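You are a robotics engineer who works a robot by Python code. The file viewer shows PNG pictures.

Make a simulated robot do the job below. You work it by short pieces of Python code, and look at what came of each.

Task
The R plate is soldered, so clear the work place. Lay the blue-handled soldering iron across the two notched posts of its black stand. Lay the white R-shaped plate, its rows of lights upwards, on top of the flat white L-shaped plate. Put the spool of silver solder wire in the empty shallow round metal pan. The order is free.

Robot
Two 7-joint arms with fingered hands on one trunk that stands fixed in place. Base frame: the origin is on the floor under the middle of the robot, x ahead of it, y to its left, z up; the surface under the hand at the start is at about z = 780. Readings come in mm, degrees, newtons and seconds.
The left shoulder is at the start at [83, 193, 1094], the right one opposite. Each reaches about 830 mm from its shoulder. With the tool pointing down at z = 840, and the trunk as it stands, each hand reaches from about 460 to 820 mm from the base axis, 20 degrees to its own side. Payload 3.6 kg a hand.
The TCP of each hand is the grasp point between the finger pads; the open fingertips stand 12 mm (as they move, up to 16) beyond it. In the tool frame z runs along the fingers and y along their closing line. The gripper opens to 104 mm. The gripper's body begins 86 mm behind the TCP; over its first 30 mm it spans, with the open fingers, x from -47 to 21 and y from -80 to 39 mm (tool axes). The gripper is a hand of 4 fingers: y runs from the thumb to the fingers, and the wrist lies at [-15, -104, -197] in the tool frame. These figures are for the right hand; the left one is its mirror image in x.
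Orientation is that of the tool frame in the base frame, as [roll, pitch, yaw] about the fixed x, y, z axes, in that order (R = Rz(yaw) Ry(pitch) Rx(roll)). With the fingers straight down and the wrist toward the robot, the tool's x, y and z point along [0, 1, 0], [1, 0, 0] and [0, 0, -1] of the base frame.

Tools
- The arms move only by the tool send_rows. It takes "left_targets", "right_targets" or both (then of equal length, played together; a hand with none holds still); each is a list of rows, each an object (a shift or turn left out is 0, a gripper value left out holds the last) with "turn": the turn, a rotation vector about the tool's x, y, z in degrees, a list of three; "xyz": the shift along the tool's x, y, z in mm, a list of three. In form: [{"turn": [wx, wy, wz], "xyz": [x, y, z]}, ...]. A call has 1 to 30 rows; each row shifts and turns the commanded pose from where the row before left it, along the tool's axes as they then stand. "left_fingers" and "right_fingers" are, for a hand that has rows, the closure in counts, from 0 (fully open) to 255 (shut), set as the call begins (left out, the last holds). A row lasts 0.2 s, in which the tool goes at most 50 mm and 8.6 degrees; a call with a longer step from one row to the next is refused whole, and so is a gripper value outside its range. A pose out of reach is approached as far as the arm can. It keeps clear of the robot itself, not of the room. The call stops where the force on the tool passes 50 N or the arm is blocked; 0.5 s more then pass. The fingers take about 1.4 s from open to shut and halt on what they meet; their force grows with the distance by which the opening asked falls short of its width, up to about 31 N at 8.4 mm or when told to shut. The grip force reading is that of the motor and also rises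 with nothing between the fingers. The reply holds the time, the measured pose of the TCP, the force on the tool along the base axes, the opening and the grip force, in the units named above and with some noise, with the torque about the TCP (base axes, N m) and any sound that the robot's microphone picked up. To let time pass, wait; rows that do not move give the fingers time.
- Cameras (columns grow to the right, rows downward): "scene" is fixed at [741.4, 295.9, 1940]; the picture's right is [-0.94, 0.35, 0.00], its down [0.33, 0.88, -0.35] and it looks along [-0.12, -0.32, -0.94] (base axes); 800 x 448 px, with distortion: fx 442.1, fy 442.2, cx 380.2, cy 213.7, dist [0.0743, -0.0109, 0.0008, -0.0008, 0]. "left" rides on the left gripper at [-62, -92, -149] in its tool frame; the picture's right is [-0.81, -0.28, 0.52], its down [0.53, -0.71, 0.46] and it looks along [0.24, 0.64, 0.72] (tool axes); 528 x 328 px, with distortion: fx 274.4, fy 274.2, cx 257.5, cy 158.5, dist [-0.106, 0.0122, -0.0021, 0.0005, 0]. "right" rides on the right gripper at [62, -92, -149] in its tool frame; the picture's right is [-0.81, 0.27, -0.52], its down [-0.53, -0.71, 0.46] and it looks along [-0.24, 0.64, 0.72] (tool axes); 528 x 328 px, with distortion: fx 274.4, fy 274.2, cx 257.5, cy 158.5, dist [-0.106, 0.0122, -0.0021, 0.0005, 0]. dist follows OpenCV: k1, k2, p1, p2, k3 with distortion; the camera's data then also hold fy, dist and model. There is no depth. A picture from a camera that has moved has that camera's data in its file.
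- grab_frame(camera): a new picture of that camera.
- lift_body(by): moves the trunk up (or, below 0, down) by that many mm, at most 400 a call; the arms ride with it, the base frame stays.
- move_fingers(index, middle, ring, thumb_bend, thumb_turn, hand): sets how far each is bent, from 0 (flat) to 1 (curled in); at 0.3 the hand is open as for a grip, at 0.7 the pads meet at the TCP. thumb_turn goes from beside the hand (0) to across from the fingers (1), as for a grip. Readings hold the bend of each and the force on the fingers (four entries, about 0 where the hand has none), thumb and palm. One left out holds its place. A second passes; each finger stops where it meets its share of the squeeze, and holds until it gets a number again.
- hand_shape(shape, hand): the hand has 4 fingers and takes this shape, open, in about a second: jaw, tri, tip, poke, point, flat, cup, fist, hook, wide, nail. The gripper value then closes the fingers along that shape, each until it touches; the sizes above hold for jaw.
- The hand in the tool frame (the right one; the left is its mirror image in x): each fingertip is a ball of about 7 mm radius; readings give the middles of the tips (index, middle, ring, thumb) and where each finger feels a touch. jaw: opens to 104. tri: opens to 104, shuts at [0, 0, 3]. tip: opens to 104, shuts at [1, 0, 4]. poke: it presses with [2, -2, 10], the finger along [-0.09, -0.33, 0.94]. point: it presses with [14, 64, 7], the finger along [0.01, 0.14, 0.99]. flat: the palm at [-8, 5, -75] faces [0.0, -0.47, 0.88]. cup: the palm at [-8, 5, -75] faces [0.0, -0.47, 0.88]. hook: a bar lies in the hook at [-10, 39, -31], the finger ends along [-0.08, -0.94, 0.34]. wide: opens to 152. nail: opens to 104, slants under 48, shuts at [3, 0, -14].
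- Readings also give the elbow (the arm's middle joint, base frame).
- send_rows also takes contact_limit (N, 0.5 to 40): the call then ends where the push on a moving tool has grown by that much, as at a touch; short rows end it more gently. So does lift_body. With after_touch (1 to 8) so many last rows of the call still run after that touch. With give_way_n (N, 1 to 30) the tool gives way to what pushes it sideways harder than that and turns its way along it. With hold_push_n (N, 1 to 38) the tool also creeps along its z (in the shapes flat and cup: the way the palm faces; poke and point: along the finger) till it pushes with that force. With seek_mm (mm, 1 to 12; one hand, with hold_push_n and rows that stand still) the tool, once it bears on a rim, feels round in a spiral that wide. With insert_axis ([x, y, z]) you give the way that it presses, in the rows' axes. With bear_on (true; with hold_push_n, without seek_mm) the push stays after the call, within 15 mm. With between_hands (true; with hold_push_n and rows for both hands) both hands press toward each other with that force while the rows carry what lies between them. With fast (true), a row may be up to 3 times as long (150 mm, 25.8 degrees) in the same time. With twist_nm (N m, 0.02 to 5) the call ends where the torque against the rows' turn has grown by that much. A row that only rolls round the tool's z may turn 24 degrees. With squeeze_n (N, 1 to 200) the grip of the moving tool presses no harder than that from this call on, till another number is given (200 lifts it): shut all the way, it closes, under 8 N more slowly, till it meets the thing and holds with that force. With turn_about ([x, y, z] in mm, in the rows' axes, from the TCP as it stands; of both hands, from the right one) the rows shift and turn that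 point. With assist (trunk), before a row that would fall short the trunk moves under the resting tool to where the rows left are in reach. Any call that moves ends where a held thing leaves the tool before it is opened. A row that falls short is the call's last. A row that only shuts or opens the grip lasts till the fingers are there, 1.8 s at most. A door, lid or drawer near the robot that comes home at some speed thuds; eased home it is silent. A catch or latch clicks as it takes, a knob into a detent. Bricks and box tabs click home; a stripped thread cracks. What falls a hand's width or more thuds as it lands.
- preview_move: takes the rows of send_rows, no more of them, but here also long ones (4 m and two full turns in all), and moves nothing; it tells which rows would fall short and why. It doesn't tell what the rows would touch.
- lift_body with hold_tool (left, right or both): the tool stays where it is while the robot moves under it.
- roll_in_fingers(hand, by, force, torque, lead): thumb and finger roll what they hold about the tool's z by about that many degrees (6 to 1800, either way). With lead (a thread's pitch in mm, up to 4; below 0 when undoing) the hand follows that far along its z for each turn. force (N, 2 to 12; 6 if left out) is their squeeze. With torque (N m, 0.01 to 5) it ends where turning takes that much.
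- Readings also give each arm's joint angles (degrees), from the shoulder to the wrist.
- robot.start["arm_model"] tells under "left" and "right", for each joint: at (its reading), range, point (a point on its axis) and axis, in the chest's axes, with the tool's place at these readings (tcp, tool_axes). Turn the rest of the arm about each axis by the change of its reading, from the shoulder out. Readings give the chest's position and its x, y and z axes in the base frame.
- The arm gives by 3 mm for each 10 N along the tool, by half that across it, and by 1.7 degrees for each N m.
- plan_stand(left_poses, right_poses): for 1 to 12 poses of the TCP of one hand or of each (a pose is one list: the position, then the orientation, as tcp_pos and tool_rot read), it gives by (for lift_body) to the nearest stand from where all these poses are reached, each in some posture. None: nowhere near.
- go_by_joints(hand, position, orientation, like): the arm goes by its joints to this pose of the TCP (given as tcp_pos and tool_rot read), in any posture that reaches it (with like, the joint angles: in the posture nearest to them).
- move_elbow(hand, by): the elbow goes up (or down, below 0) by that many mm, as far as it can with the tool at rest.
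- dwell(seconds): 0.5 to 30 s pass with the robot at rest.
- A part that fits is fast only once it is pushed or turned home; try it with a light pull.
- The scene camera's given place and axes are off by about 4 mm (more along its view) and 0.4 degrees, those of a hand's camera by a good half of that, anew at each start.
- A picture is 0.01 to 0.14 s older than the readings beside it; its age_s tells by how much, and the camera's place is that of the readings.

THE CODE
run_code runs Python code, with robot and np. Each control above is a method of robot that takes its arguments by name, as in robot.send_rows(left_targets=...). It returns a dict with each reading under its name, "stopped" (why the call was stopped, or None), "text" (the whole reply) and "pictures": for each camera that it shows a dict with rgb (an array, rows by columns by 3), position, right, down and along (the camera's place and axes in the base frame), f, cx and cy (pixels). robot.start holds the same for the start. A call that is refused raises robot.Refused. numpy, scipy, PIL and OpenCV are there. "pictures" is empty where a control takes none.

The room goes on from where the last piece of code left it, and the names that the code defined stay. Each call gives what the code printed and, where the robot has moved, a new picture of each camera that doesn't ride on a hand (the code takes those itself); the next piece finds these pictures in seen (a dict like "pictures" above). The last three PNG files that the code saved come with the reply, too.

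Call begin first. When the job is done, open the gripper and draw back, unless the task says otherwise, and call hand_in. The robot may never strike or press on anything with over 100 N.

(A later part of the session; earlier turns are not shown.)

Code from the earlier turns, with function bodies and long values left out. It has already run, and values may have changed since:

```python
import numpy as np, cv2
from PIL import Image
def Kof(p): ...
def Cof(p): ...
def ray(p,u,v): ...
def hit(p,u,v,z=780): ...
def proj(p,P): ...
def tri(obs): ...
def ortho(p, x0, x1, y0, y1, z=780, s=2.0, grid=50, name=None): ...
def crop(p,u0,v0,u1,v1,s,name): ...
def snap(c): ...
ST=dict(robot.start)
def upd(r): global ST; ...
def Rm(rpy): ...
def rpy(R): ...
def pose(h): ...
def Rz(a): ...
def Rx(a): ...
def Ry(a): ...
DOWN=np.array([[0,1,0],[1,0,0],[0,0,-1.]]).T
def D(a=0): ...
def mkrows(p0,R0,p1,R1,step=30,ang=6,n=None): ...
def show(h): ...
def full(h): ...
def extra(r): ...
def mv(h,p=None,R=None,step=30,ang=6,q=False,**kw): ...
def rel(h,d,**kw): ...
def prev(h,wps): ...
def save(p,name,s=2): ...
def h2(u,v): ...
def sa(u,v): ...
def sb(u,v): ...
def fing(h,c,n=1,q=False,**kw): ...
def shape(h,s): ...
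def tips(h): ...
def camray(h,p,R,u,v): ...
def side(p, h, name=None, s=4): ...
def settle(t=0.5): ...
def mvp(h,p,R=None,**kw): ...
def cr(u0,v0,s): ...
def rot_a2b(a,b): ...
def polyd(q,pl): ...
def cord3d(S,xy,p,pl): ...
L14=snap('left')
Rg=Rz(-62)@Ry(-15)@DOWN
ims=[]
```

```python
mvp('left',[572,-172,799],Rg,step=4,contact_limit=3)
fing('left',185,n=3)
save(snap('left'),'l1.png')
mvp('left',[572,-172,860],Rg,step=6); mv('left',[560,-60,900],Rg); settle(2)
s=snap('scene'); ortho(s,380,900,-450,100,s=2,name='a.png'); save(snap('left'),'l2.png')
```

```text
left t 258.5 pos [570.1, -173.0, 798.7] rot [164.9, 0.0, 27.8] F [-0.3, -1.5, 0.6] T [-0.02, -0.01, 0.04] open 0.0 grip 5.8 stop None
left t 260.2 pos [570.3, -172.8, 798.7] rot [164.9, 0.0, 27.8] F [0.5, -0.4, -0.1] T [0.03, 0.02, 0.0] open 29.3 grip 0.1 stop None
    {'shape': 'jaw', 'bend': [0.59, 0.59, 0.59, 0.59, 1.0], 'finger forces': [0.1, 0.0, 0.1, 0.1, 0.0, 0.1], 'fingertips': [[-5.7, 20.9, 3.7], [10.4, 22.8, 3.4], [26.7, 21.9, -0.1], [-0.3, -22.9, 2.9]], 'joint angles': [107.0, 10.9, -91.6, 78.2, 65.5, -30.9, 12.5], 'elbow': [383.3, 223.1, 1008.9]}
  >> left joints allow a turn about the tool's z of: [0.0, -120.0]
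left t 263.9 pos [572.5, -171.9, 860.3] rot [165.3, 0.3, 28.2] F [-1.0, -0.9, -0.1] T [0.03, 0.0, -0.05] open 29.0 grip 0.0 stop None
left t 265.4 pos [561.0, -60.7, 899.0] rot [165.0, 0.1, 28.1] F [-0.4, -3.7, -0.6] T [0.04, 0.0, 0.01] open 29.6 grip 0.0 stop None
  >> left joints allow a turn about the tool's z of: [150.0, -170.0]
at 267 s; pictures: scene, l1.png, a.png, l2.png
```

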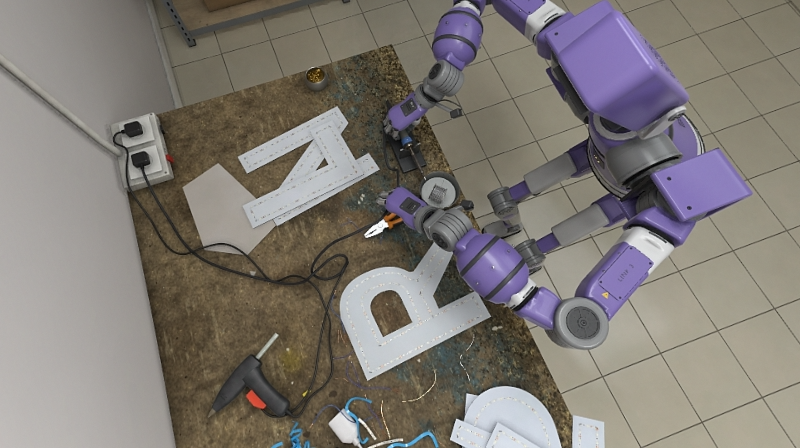

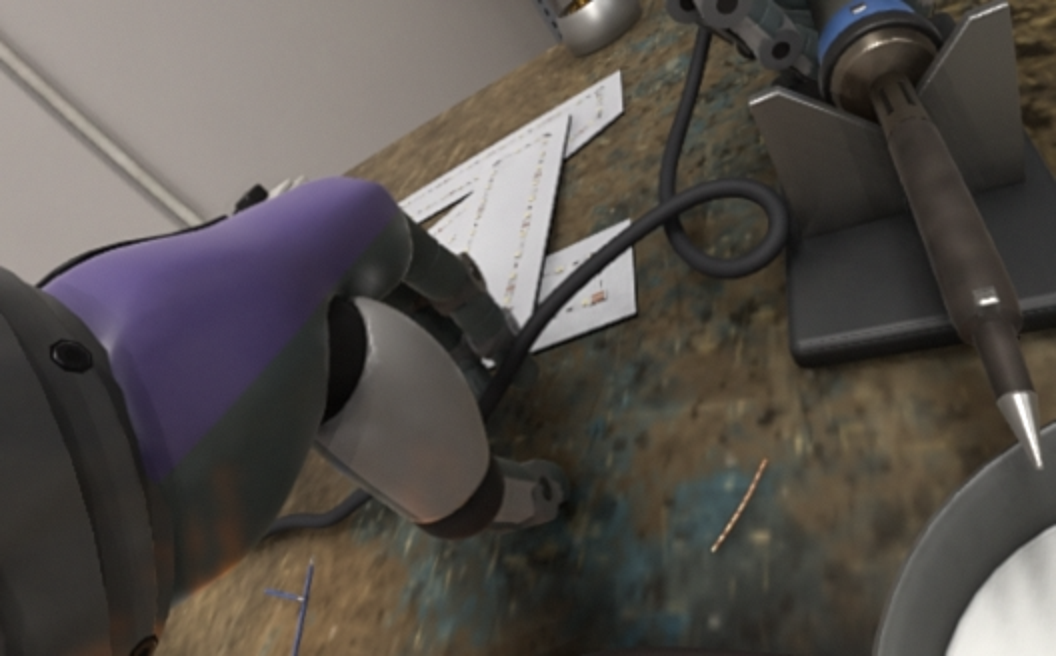

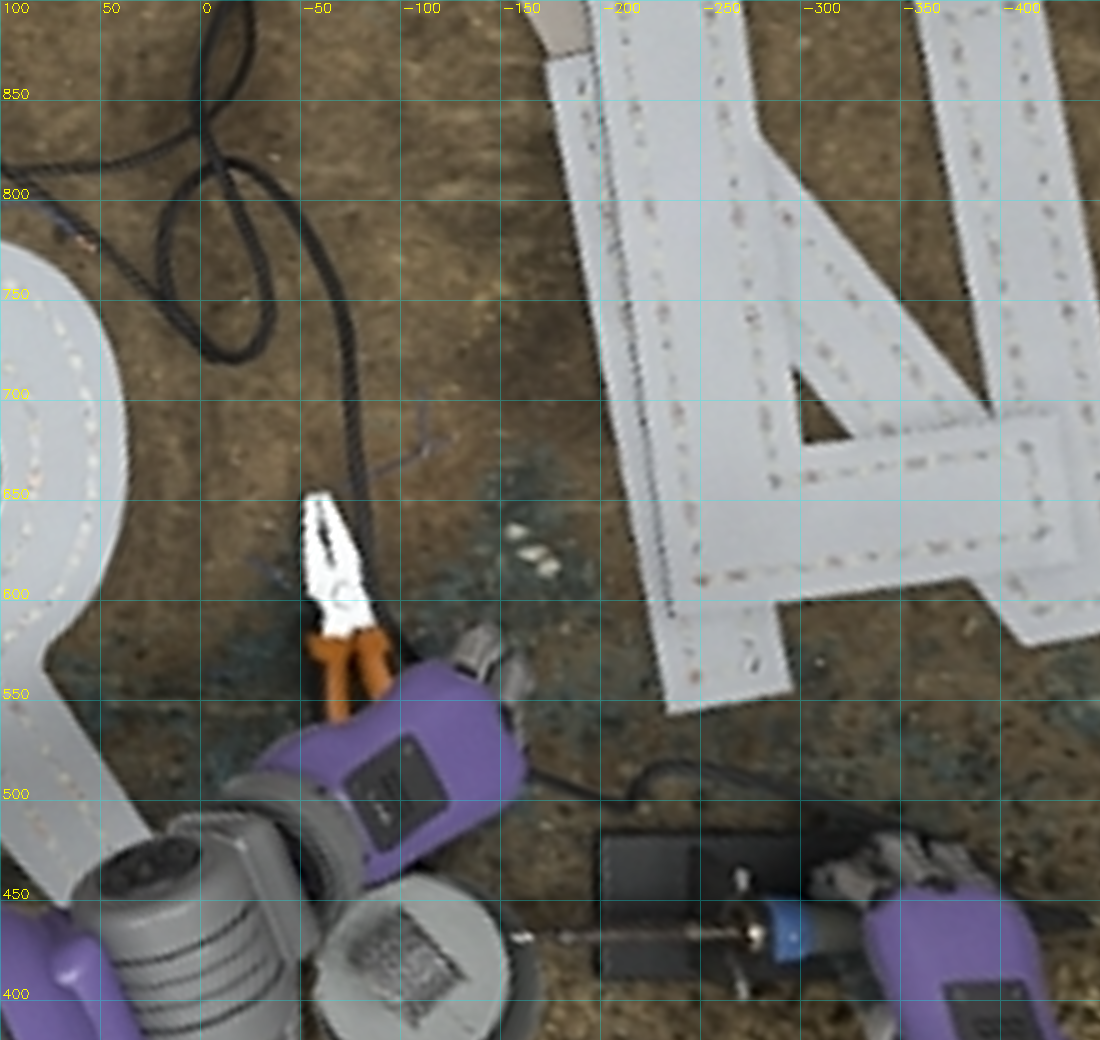

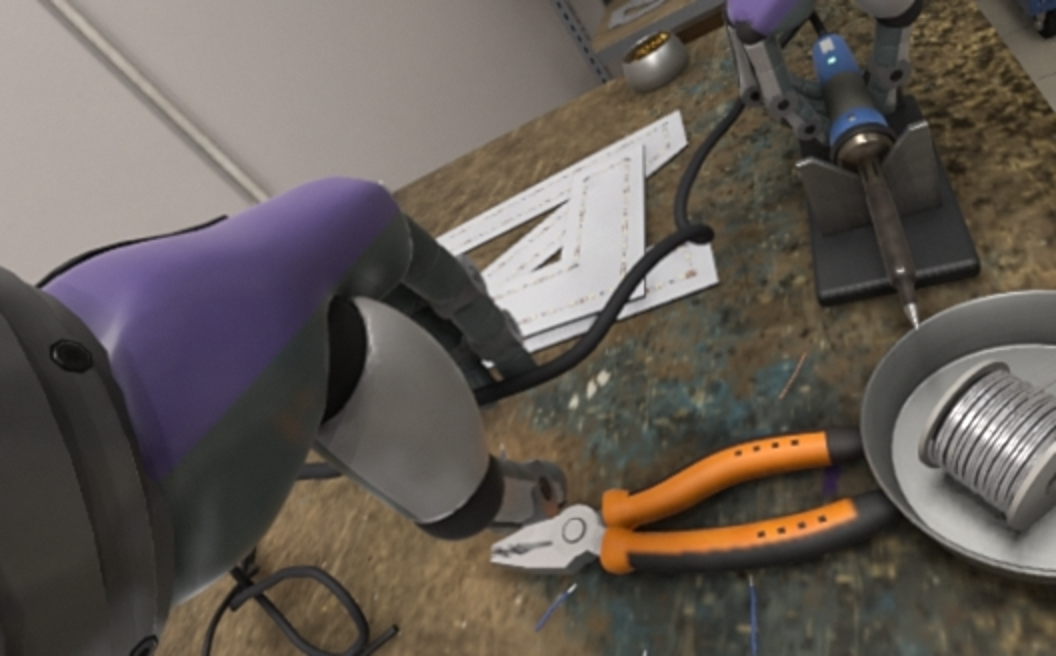

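```python
mv('left',[580,-150,850],Rg,step=12,q=True)
mvp('left',[590,-160,812],Rg,step=6,contact_limit=4)
fing('left',90,n=3)
s=snap('scene'); ortho(s,380,900,-450,100,s=2,name='a.png'); save(snap('left'),'l2.png'); save(snap('right'),'r1.png')
```

```text
left t 272.8 pos [589.6, -161.4, 810.7] rot [165.2, 0.0, 28.2] F [-0.2, 0.1, 0.4] T [0.0, 0.01, -0.01] open 28.9 grip 0.1 stop None
left t 274.2 pos [589.8, -161.2, 810.7] rot [165.2, 0.0, 28.2] F [0.2, -0.5, 0.3] T [-0.01, 0.01, -0.02] open 67.9 grip 0.1 stop None
    {'shape': 'jaw', 'bend': [0.44, 0.44, 0.44, 0.44, 0.99], 'finger forces': [0.0, 0.0, 0.1, 0.1, 0.1, 0.1], 'fingertips': [[-5.8, 39.8, 4.0], [10.7, 40.4, 3.3], [27.3, 42.4, 0.0], [0.0, -42.2, 2.8]], 'joint angles': [107.7, 11.3, -89.7, 75.1, 72.4, -31.9, 5.0], 'elbow': [384.0, 223.7, 1013.4]}
  >> left joints allow a turn about the tool's z of: [0.0, 0.0]
at 274 s; pictures: scene, a.png, l2.png, r1.png
```

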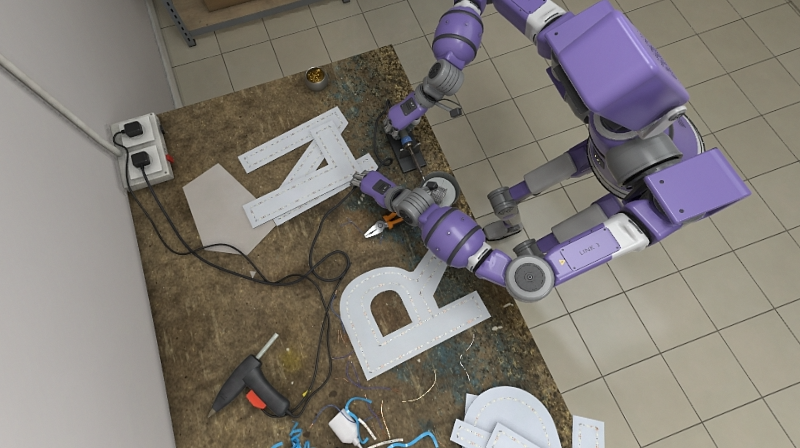

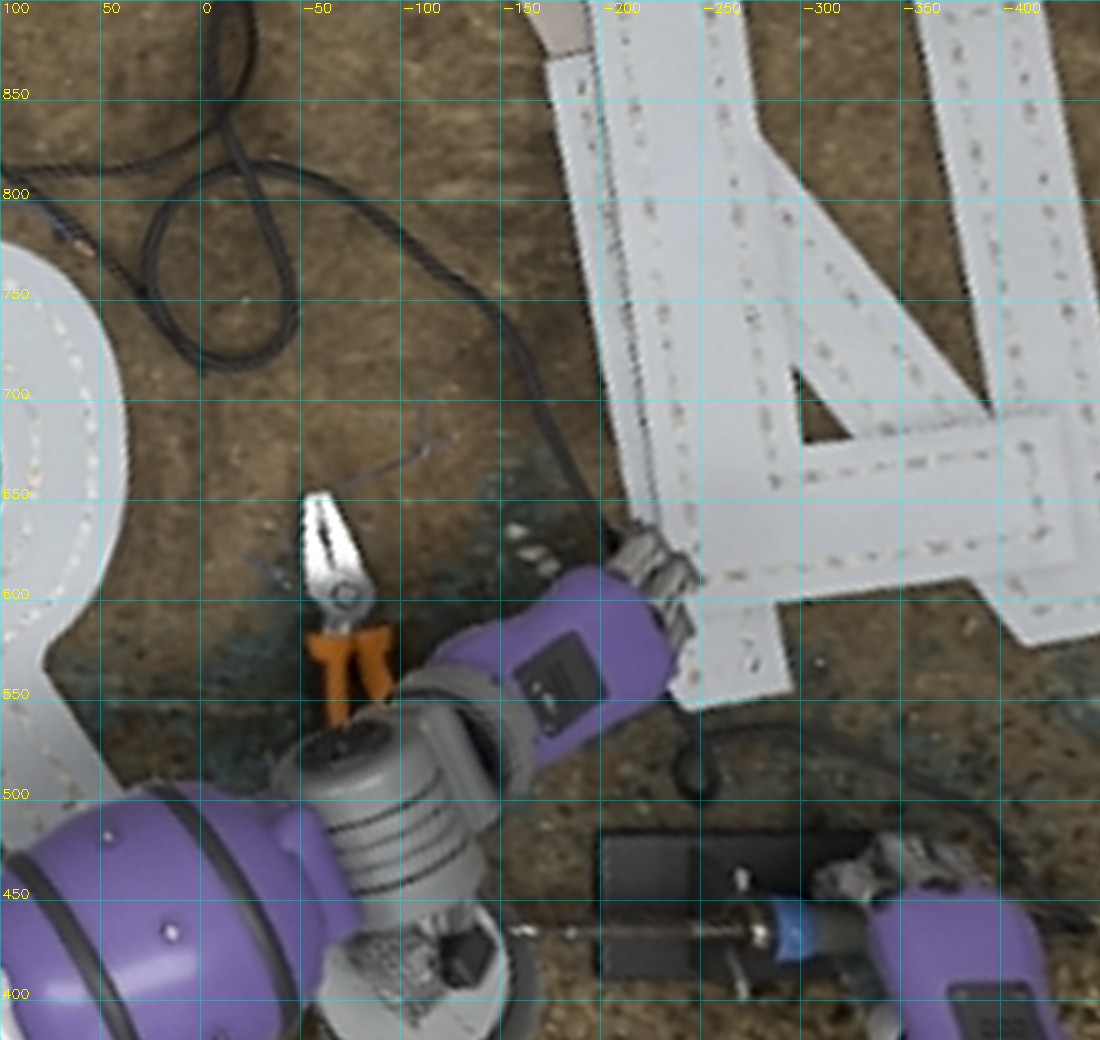

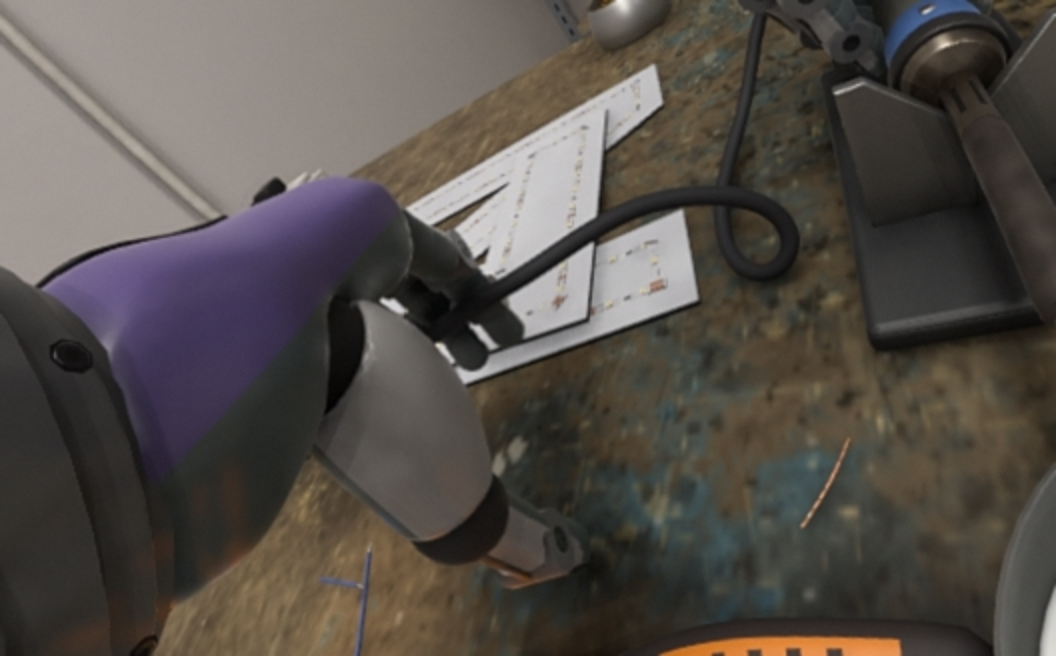

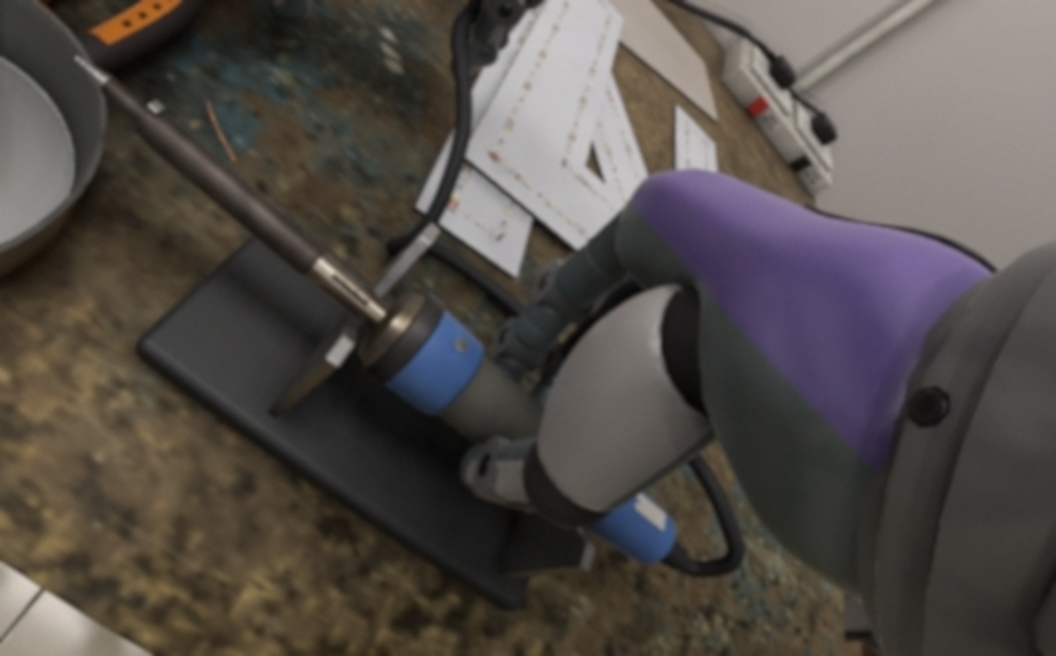

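```python
ims=[]
for P in [[602,-185,820],[612,-205,840],[618,-215,875]]:
    r=mvp('left',P,Rg,step=5,contact_limit=3)
    ims.append(cv2.resize(snap('left')['rgb'],None,fx=1.3,fy=1.3,interpolation=cv2.INTER_CUBIC))
Image.fromarray(np.vstack(ims)).save('l1.png')
s=snap('scene'); ortho(s,380,900,-450,100,s=2,name='a.png'); save(snap('right'),'r1.png')
```

```text
left t 276.8 pos [602.2, -184.6, 821.5] rot [165.2, 0.0, 27.6] F [0.0, -0.4, 0.2] T [-0.04, 0.01, 0.0] open 67.9 grip 0.0 stop None
left t 279.5 pos [612.9, -204.1, 838.9] rot [164.8, -0.2, 28.2] F [0.7, 0.4, -0.8] T [-0.01, -0.02, -0.01] open 67.9 grip 0.1 stop None
left t 282.5 pos [618.0, -215.2, 876.1] rot [164.8, -0.1, 28.1] F [-0.4, 0.6, 0.0] T [0.02, 0.02, -0.03] open 67.9 grip 0.1 stop None
at 283 s; pictures: scene, l1.png, a.png, r1.png
```

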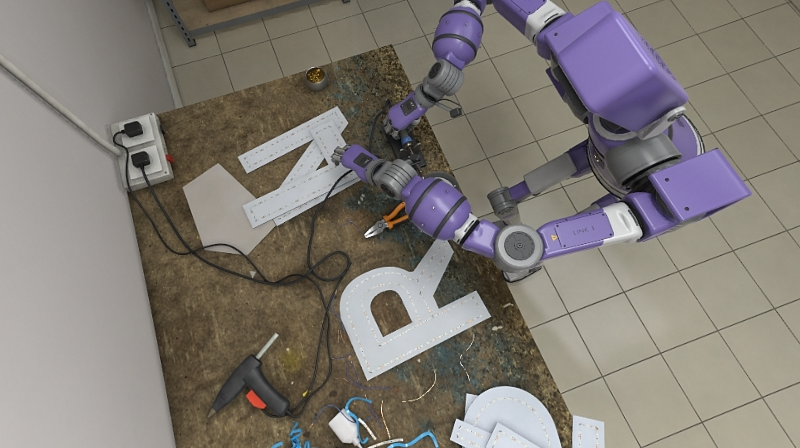

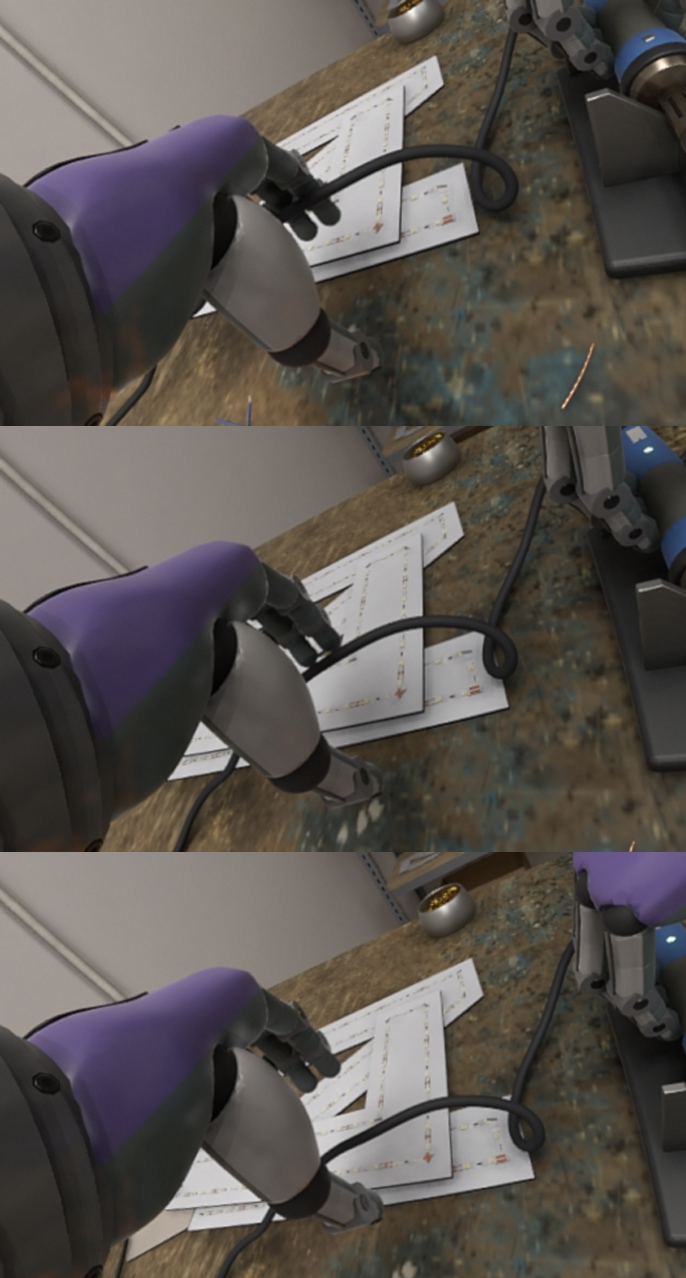

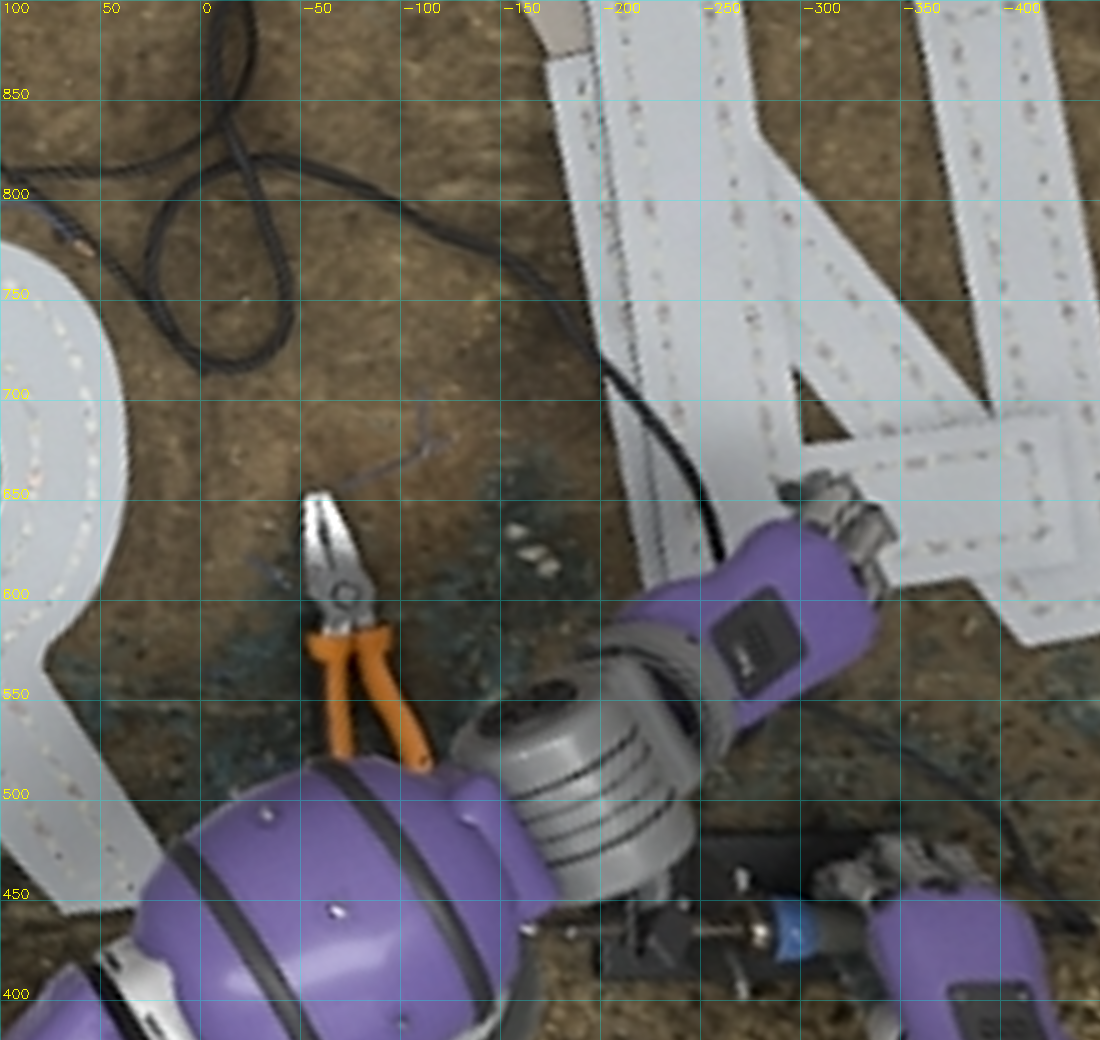

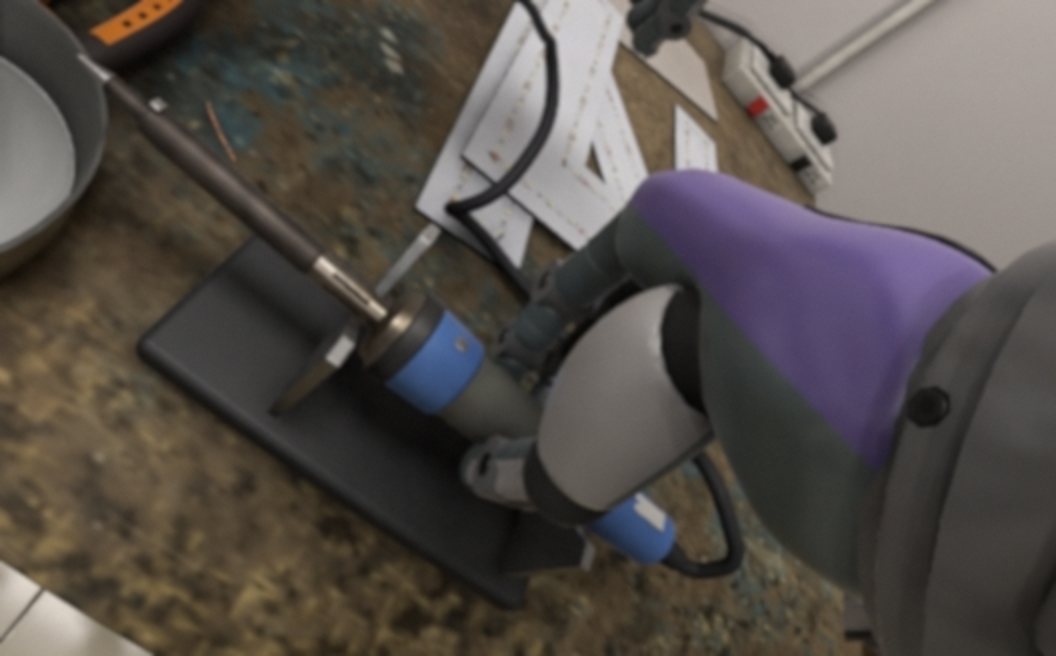

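```python
mv('left',[630,-150,910],Rg,step=15,q=True); mv('left',[680,30,900],Rz(-30)@Ry(-20)@DOWN)
shape('left','poke')
for yaw,pit in [(-15,25),(-15,35)]:
    Rp=Rz(yaw)@Ry(-pit)@DOWN; print(yaw,pit)
    prev('left',[([780,-10,860],Rp),([780,-10,792],Rp),([870,10,792],Rp),([870,10,850],Rp)])
s=snap('scene'); ortho(s,450,1000,-350,250,s=2,name='a.png'); save(snap('left'),'l1.png')
```

```text
left t 285.7 pos [680.3, 32.8, 898.1] rot [160.0, 0.0, 60.4] F [0.0, 0.6, 0.4] T [-0.01, 0.0, 0.0] open 67.9 grip 0.0 stop None
  >> left joints allow a turn about the tool's z of: [10.0, -140.0]
left t 287.3 pos [680.2, 32.4, 898.2] rot [160.0, 0.0, 60.4] F [0.4, 0.7, 0.1] T [-0.01, -0.02, 0.03] open 0.0 grip 0.0 stop None
    {'shape': 'poke', 'bend': [0.69, 0.9, 0.92, 1.0, 0.94], 'finger forces': [0.1, 0.0, 0.1, 0.0, 0.0, 0.0], 'fingertips': [[-1.5, 5.0, 4.5], [8.8, -4.1, -42.0], [24.4, -7.3, -51.4], [-10.7, 0.5, -39.8]], 'joint angles': [113.1, 34.4, -83.9, 89.5, 49.0, -40.9, 40.2], 'elbow': [353.7, 345.0, 1052.1]}
-15 25
left hand would fall short: row 3, 4 (row 3: the arm is stretched; short by 56.0 mm and 0.0 degrees; the last pose is in reach with the trunk moved by -150.0 mm; with assist the robot looks for a place from which the rows are in reach)
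left fingertips at the last pose, as now bent (base frame): [[875.0, 5.0, 850.0], [851.0, 22.0, 888.0], [849.0, 40.0, 895.0], [852.0, 2.0, 887.0]]
-15 35
left hand would fall short: row 3, 4 (row 3: the arm is stretched; short by 46.0 mm and 0.0 degrees; the last pose is in reach with the trunk moved by -100.0 mm; with assist the robot looks for a place from which the rows are in reach)
left fingertips at the last pose, as now bent (base frame): [[875.0, 5.0, 851.0], [846.0, 24.0, 884.0], [842.0, 41.0, 889.0], [846.0, 3.0, 884.0]]
at 287 s; pictures: scene, a.png, l1.png
```

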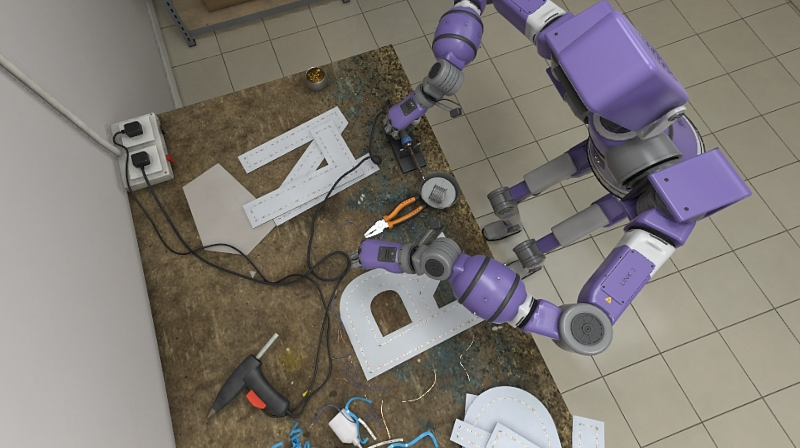

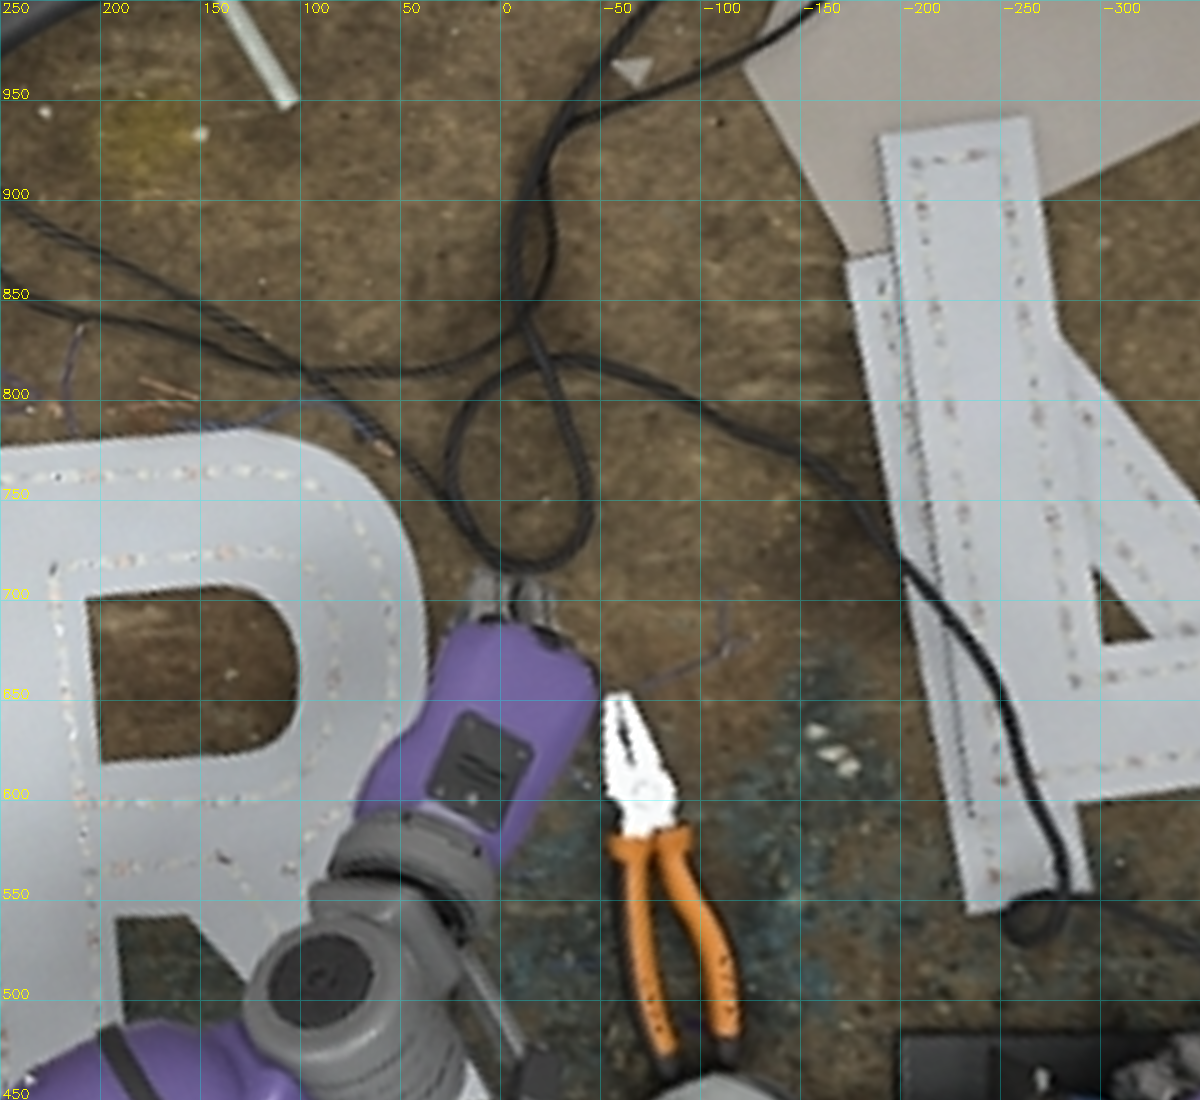

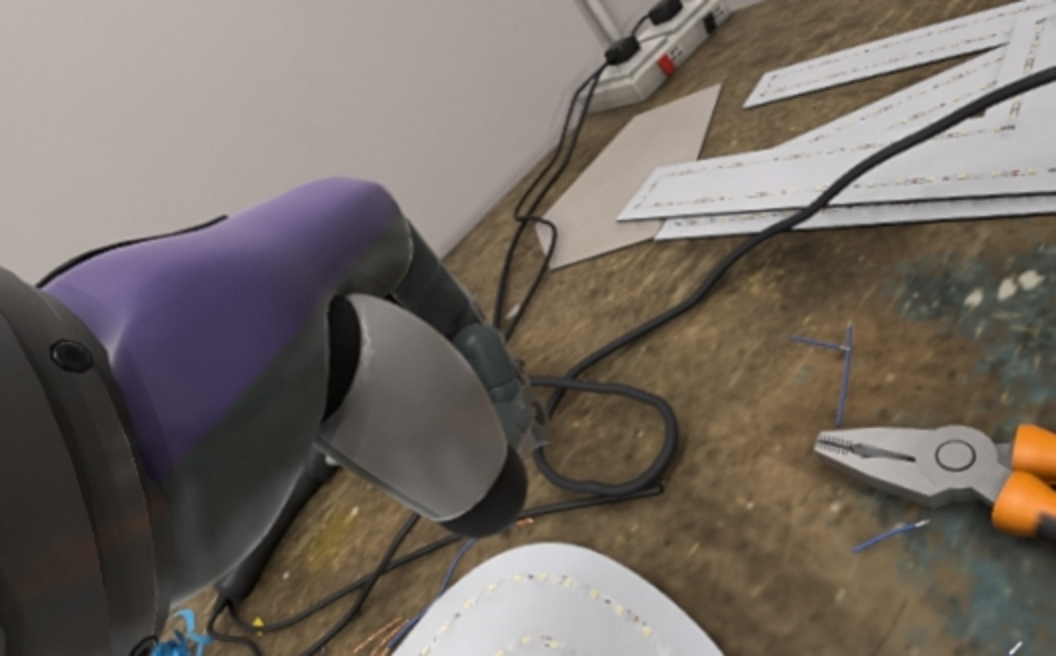

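```python
def PP(p,R): return [float(x) for x in list(p)+list(rpy(R))]
Rp=Rz(-15)@Ry(-30)@DOWN
print(robot.plan_stand(left_poses=[PP([780,-10,792],Rp),PP([880,10,792],Rp)],right_poses=[PP(*pose('right'))])['text'])
shape('left','jaw')
r=upd(robot.move_fingers(hand='left',index=0.45,middle=0.45,ring=0.42,thumb_bend=0.3,thumb_turn=0.0)); full('left')
for pit in (10,20,30): print(pit,(np.array(ST['left_fingertips'])@(Ry(-pit)@DOWN).T))
```

```text
by: -300.0
left t 288.2 pos [680.3, 32.4, 898.1] rot [160.0, 0.0, 60.3] F [0.1, -0.8, 0.1] T [-0.04, -0.01, -0.03] open 93.5 grip 0.1 stop None
    {'shape': 'jaw', 'bend': [0.32, 0.34, 0.37, 0.35, 0.98], 'finger forces': [0.0, 0.0, 0.0, 0.0, 0.0, 0.1], 'fingertips': [[-4.0, 57.7, 3.4], [10.8, 54.3, 4.1], [26.6, 50.9, 1.8], [0.1, -57.5, 1.6]], 'joint angles': [113.1, 34.3, -83.9, 89.4, 49.1, -40.9, 40.1], 'elbow': [353.7, 345.0, 1052.1]}
left t 289.6 pos [680.3, 32.4, 898.2] rot [160.0, 0.0, 60.3] F [0.3, 0.9, -0.7] T [0.02, -0.03, 0.01] open 100.6 grip 0.0 stop None
    {'shape': 'fingers', 'bend': [0.33, 0.42, 0.37, 0.3, 0.89], 'finger forces': [0.0, 0.1, 0.0, 0.1, 0.0, 0.1], 'fingertips': [[-7.1, 54.8, 3.8], [11.6, 42.8, 4.1], [28.4, 50.4, 1.2], [-13.5, -60.4, 0.9]], 'joint angles': [113.1, 34.3, -83.9, 89.4, 49.1, -40.9, 40.2], 'elbow': [353.7, 345.0, 1052.1]}
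10 [[ 54.6  -7.1   5.8]
 [ 42.9  11.6   3.4]
 [ 49.8  28.4   7.6]
 [-59.3 -13.5 -11.4]]
20 [[ 52.8  -7.1  15.2]
 [ 41.6  11.6  10.8]
 [ 47.8  28.4  16.1]
 [-56.4 -13.5 -21.5]]
30 [[ 49.4  -7.1  24.1]
 [ 39.1  11.6  17.8]
 [ 44.2  28.4  24.2]
 [-51.9 -13.5 -31. ]]
at 290 s; pictures: scene
```

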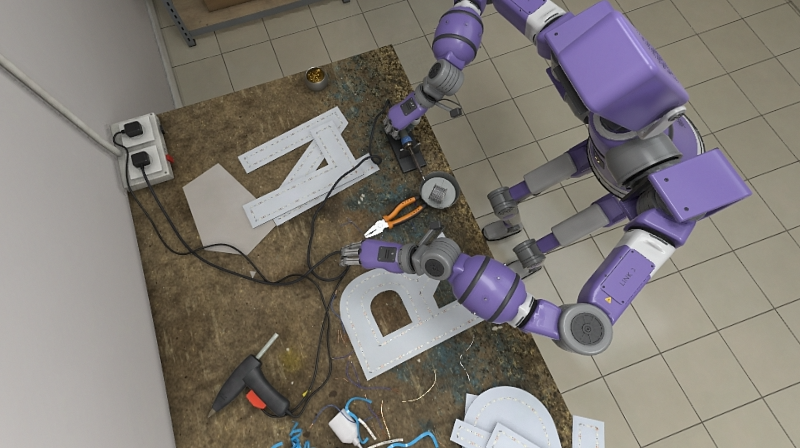

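```python
settle(1.5); full('left')
r=upd(robot.move_fingers(hand='left',index=0.45,middle=0.45,ring=0.45,thumb_bend=0.95,thumb_turn=0.3)); settle(2); full('left')
for pit in (10,20,30): print(pit,(np.array(ST['left_fingertips'])@(Ry(-pit)@DOWN).T))
save(snap('left'),'l1.png')
```

```text
left t 291.1 pos [680.3, 32.4, 898.2] rot [160.0, 0.0, 60.3] F [0.6, -0.2, 0.2] T [0.01, -0.04, 0.03] open 102.9 grip 0.1 stop None
    {'shape': 'fingers', 'bend': [0.33, 0.45, 0.39, 0.33, 0.81], 'finger forces': [0.0, 0.0, 0.0, 0.1, 0.0, 0.0], 'fingertips': [[-5.8, 54.7, 3.2], [11.2, 40.3, 3.7], [28.1, 47.9, 0.4], [-25.2, -61.3, 0.3]], 'joint angles': [113.1, 34.3, -83.9, 89.4, 49.1, -40.9, 40.2], 'elbow': [353.7, 345.0, 1052.1]}
left t 294.4 pos [680.3, 32.4, 898.2] rot [160.0, 0.0, 60.3] F [0.2, 0.0, -0.6] T [0.04, 0.0, -0.01] open 27.3 grip 0.1 stop None
    {'shape': 'fingers', 'bend': [0.44, 0.45, 0.43, 0.89, 0.4], 'finger forces': [0.0, 0.0, 0.1, 0.1, 0.1, 0.0], 'fingertips': [[-6.4, 39.8, 4.6], [11.2, 40.3, 3.7], [27.1, 43.0, 1.3], [-37.9, 19.6, -14.7]], 'joint angles': [113.1, 34.3, -83.9, 89.4, 49.1, -40.9, 40.2], 'elbow': [353.7, 345.0, 1052.1]}
10 [[ 40.   -6.4   2.4]
 [ 40.3  11.2   3.4]
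 [ 42.6  27.1   6.2]
 [ 16.7 -37.9  17.9]]
20 [[ 39.   -6.4   9.3]
 [ 39.1  11.2  10.3]
 [ 40.9  27.1  13.5]
 [ 13.4 -37.9  20.5]]
30 [[ 36.8  -6.4  15.9]
 [ 36.8  11.2  16.9]
 [ 37.9  27.1  20.4]
 [  9.6 -37.9  22.5]]
at 294 s; pictures: scene, l1.png
```

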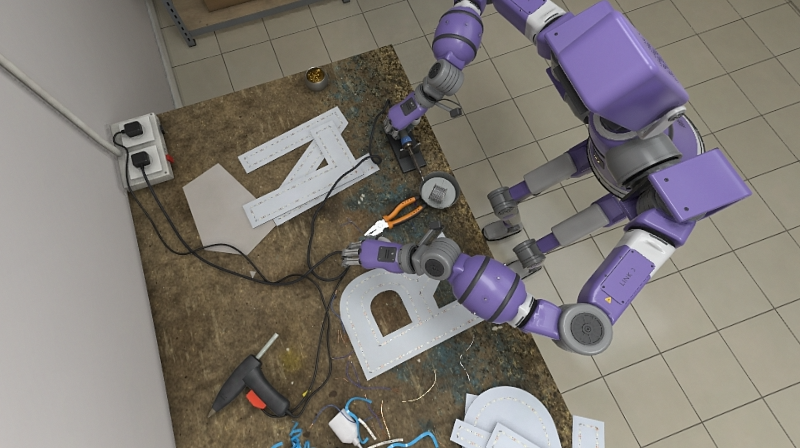

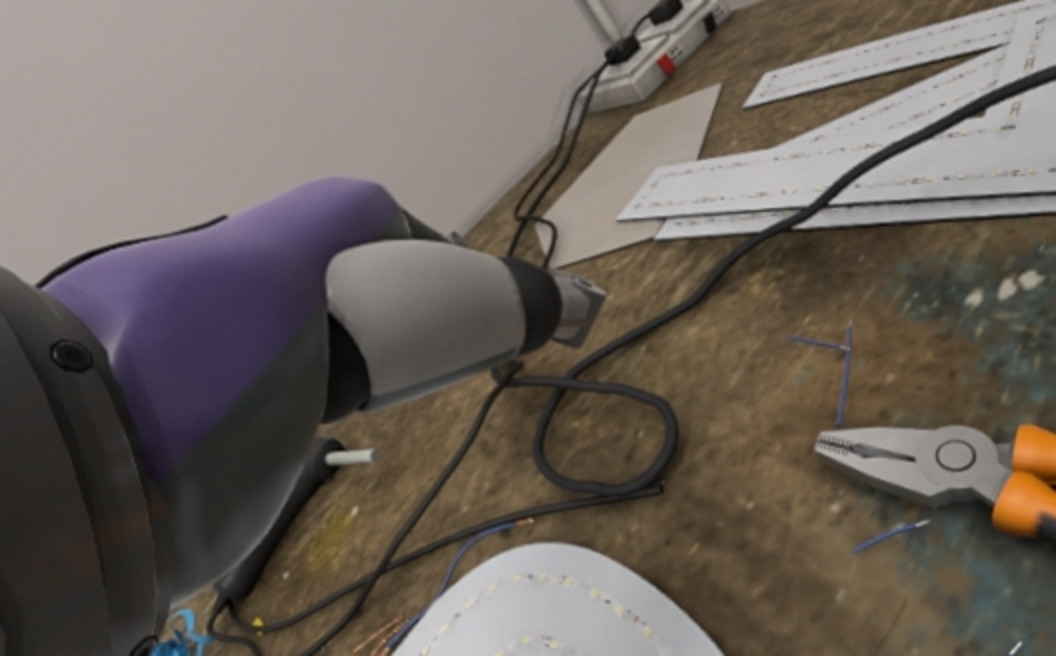

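```python
shape('left','jaw'); shape('left','poke'); settle(1); full('left')
Rp=Rz(-12)@Ry(-25)@DOWN
def attip(h,i,P,R): return np.array(P,float)-R@np.array(ST[h+'_fingertips'][i])
prev('left',[(attip('left',0,[695,-20,790],Rp),Rp),(attip('left',0,[800,-5,787],Rp),Rp)])
mvp('left',attip('left',0,[695,-20,810],Rp),Rp,step=15)
mvp('left',attip('left',0,[695,-20,780],Rp),Rp,step=2,contact_limit=2); print(tips('left')[0],ST['left_finger forces'])
save(snap('left'),'l1.png')
```

```text
left t 295.3 pos [680.3, 32.4, 898.1] rot [160.0, 0.0, 60.4] F [0.2, 0.6, -0.4] T [0.01, -0.02, 0.0] open 93.2 grip 0.2 stop None
    {'shape': 'jaw', 'bend': [0.34, 0.33, 0.33, 0.35, 0.97], 'finger forces': [0.0, 0.0, 0.1, 0.0, 0.0, 0.1], 'fingertips': [[-6.0, 54.4, 3.7], [10.5, 55.4, 4.0], [27.0, 55.5, 0.9], [-1.3, -54.0, 3.6]], 'joint angles': [113.1, 34.3, -83.9, 89.4, 49.1, -40.9, 40.1], 'elbow': [353.7, 345.0, 1052.1]}
left t 297.2 pos [680.2, 32.4, 898.2] rot [160.0, 0.0, 60.4] F [-0.9, 0.8, 0.1] T [-0.01, -0.02, 0.05] open 0.0 grip 0.0 stop None
    {'shape': 'poke', 'bend': [0.69, 0.89, 0.93, 1.0, 0.93], 'finger forces': [0.1, 0.1, 0.0, 0.0, 0.0, 0.1], 'fingertips': [[-2.0, 6.1, 3.6], [9.8, -3.3, -40.6], [25.0, -7.8, -50.8], [-12.0, 1.7, -39.4]], 'joint angles': [113.1, 34.4, -83.9, 89.5, 49.0, -40.9, 40.2], 'elbow': [353.7, 345.0, 1052.1]}
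left t 298.2 pos [680.3, 32.4, 898.2] rot [160.0, 0.0, 60.3] F [-0.5, -0.5, -0.4] T [0.01, -0.01, -0.01] open 0.0 grip 0.1 stop None
    {'shape': 'poke', 'bend': [0.71, 0.93, 0.95, 1.0, 1.0], 'finger forces': [0.0, 0.0, 0.1, 0.1, 0.1, 0.0], 'fingertips': [[-1.7, 0.4, 3.6], [9.4, -4.8, -46.6], [25.2, -7.4, -55.8], [-6.0, -3.0, -40.7]], 'joint angles': [113.1, 34.3, -83.9, 89.4, 49.1, -40.9, 40.2], 'elbow': [353.7, 345.0, 1052.1]}
every row is in reach
left fingertips at the last pose, as now bent (base frame): [[799.0, -7.0, 789.0], [777.0, 9.0, 833.0], [774.0, 26.0, 839.0], [777.0, -6.0, 828.0]]
left t 301.0 pos [691.6, -20.3, 814.1] rot [155.0, 0.0, 77.8] F [0.2, -0.1, 0.2] T [0.01, -0.01, 0.03] open 0.0 grip 0.0 stop None
STOP stopped in row 16 (left hand): the force on the tool changed by as much as was asked; the commanded pose now lies on the row's line, as far along as the tool got
  >> left joints allow a turn about the tool's z of: [40.0, -90.0] | stopped in row 16 (left hand): the force on the tool changed by as much as was asked; the commanded pose now lies on the row's line, as far along as the tool got
left t 305.6 pos [694.8, -17.0, 789.6] rot [155.0, -0.1, 78.4] F [0.9, -0.5, 0.7] T [0.01, 0.0, 0.01] open 0.0 grip 0.1 stop None
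[695.4 -19.9 785.9] [1.0, 0.1, 0.0, 0.0, 0.0, 0.0]
at 306 s; pictures: scene, l1.png
```

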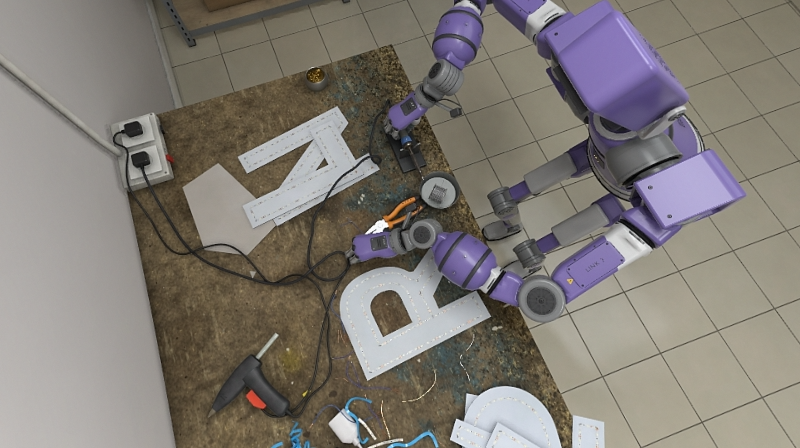

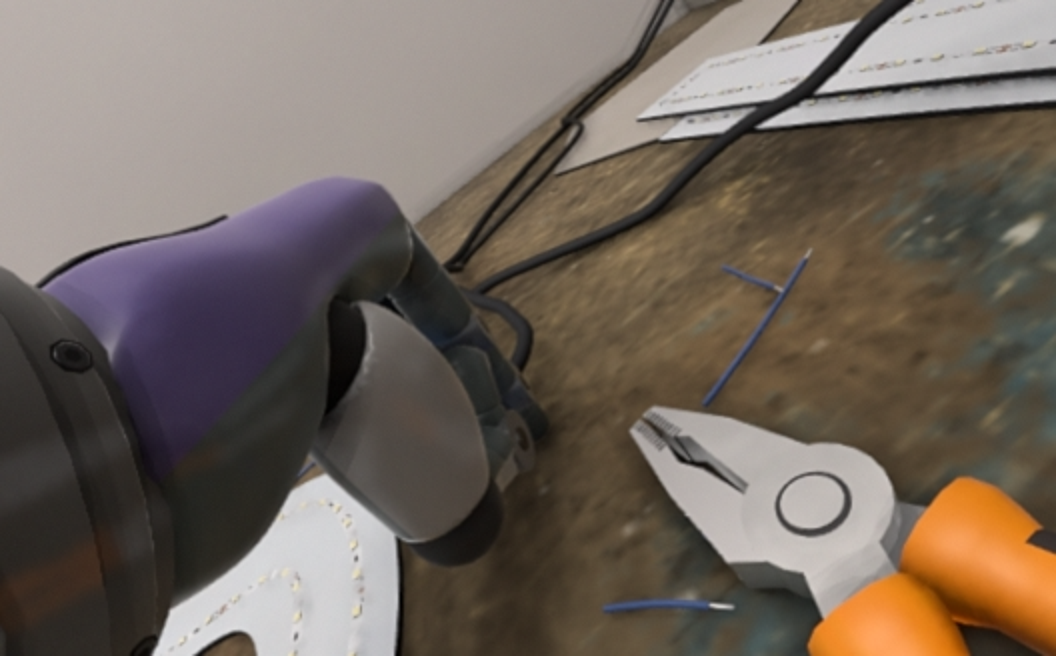

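```python
ims=[]
for P in [[735,-17,787.3],[770,-13,787.3]]:
    r=mvp('left',attip('left',0,P,Rp),Rp,step=4,contact_limit=3); print(tips('left')[0],ST['left_finger forces']); show('right')
    s=snap('scene'); ims.append(ortho(s,500,1050,-320,200,s=1.5))
    if r['stopped']: break
Image.fromarray(np.hstack(ims)).save('a.png'); save(snap('left'),'l1.png')
```

```text
left t 309.1 pos [733.8, -15.8, 789.8] rot [155.0, 0.0, 77.9] F [-0.8, -0.6, 0.1] T [-0.01, 0.01, 0.01] open 0.0 grip 0.1 stop None
[735.9 -18.2 787.1] [0.0, 0.0, 0.1, 0.0, 0.0, 0.0]
right t 309.1 pos [453.7, -293.8, 828.3] rot [179.8, 7.5, 94.6] F [-0.3, -0.4, -0.5] T [-0.03, 0.02, -0.03] open 11.1 grip 20.2 stop None
left t 312.6 pos [769.7, -8.4, 790.4] rot [155.0, 0.0, 77.9] F [0.1, 0.4, -0.7] T [-0.03, 0.01, 0.0] open 0.0 grip 0.0 stop None
[770.2 -11.  787.7] [0.1, 0.1, 0.0, 0.0, 0.0, 0.0]
right t 312.6 pos [453.8, -293.8, 828.1] rot [179.8, 7.5, 94.6] F [0.3, 0.4, -1.3] T [-0.01, 0.0, 0.03] open 11.2 grip 20.0 stop None
at 313 s; pictures: scene, a.png, l1.png
```

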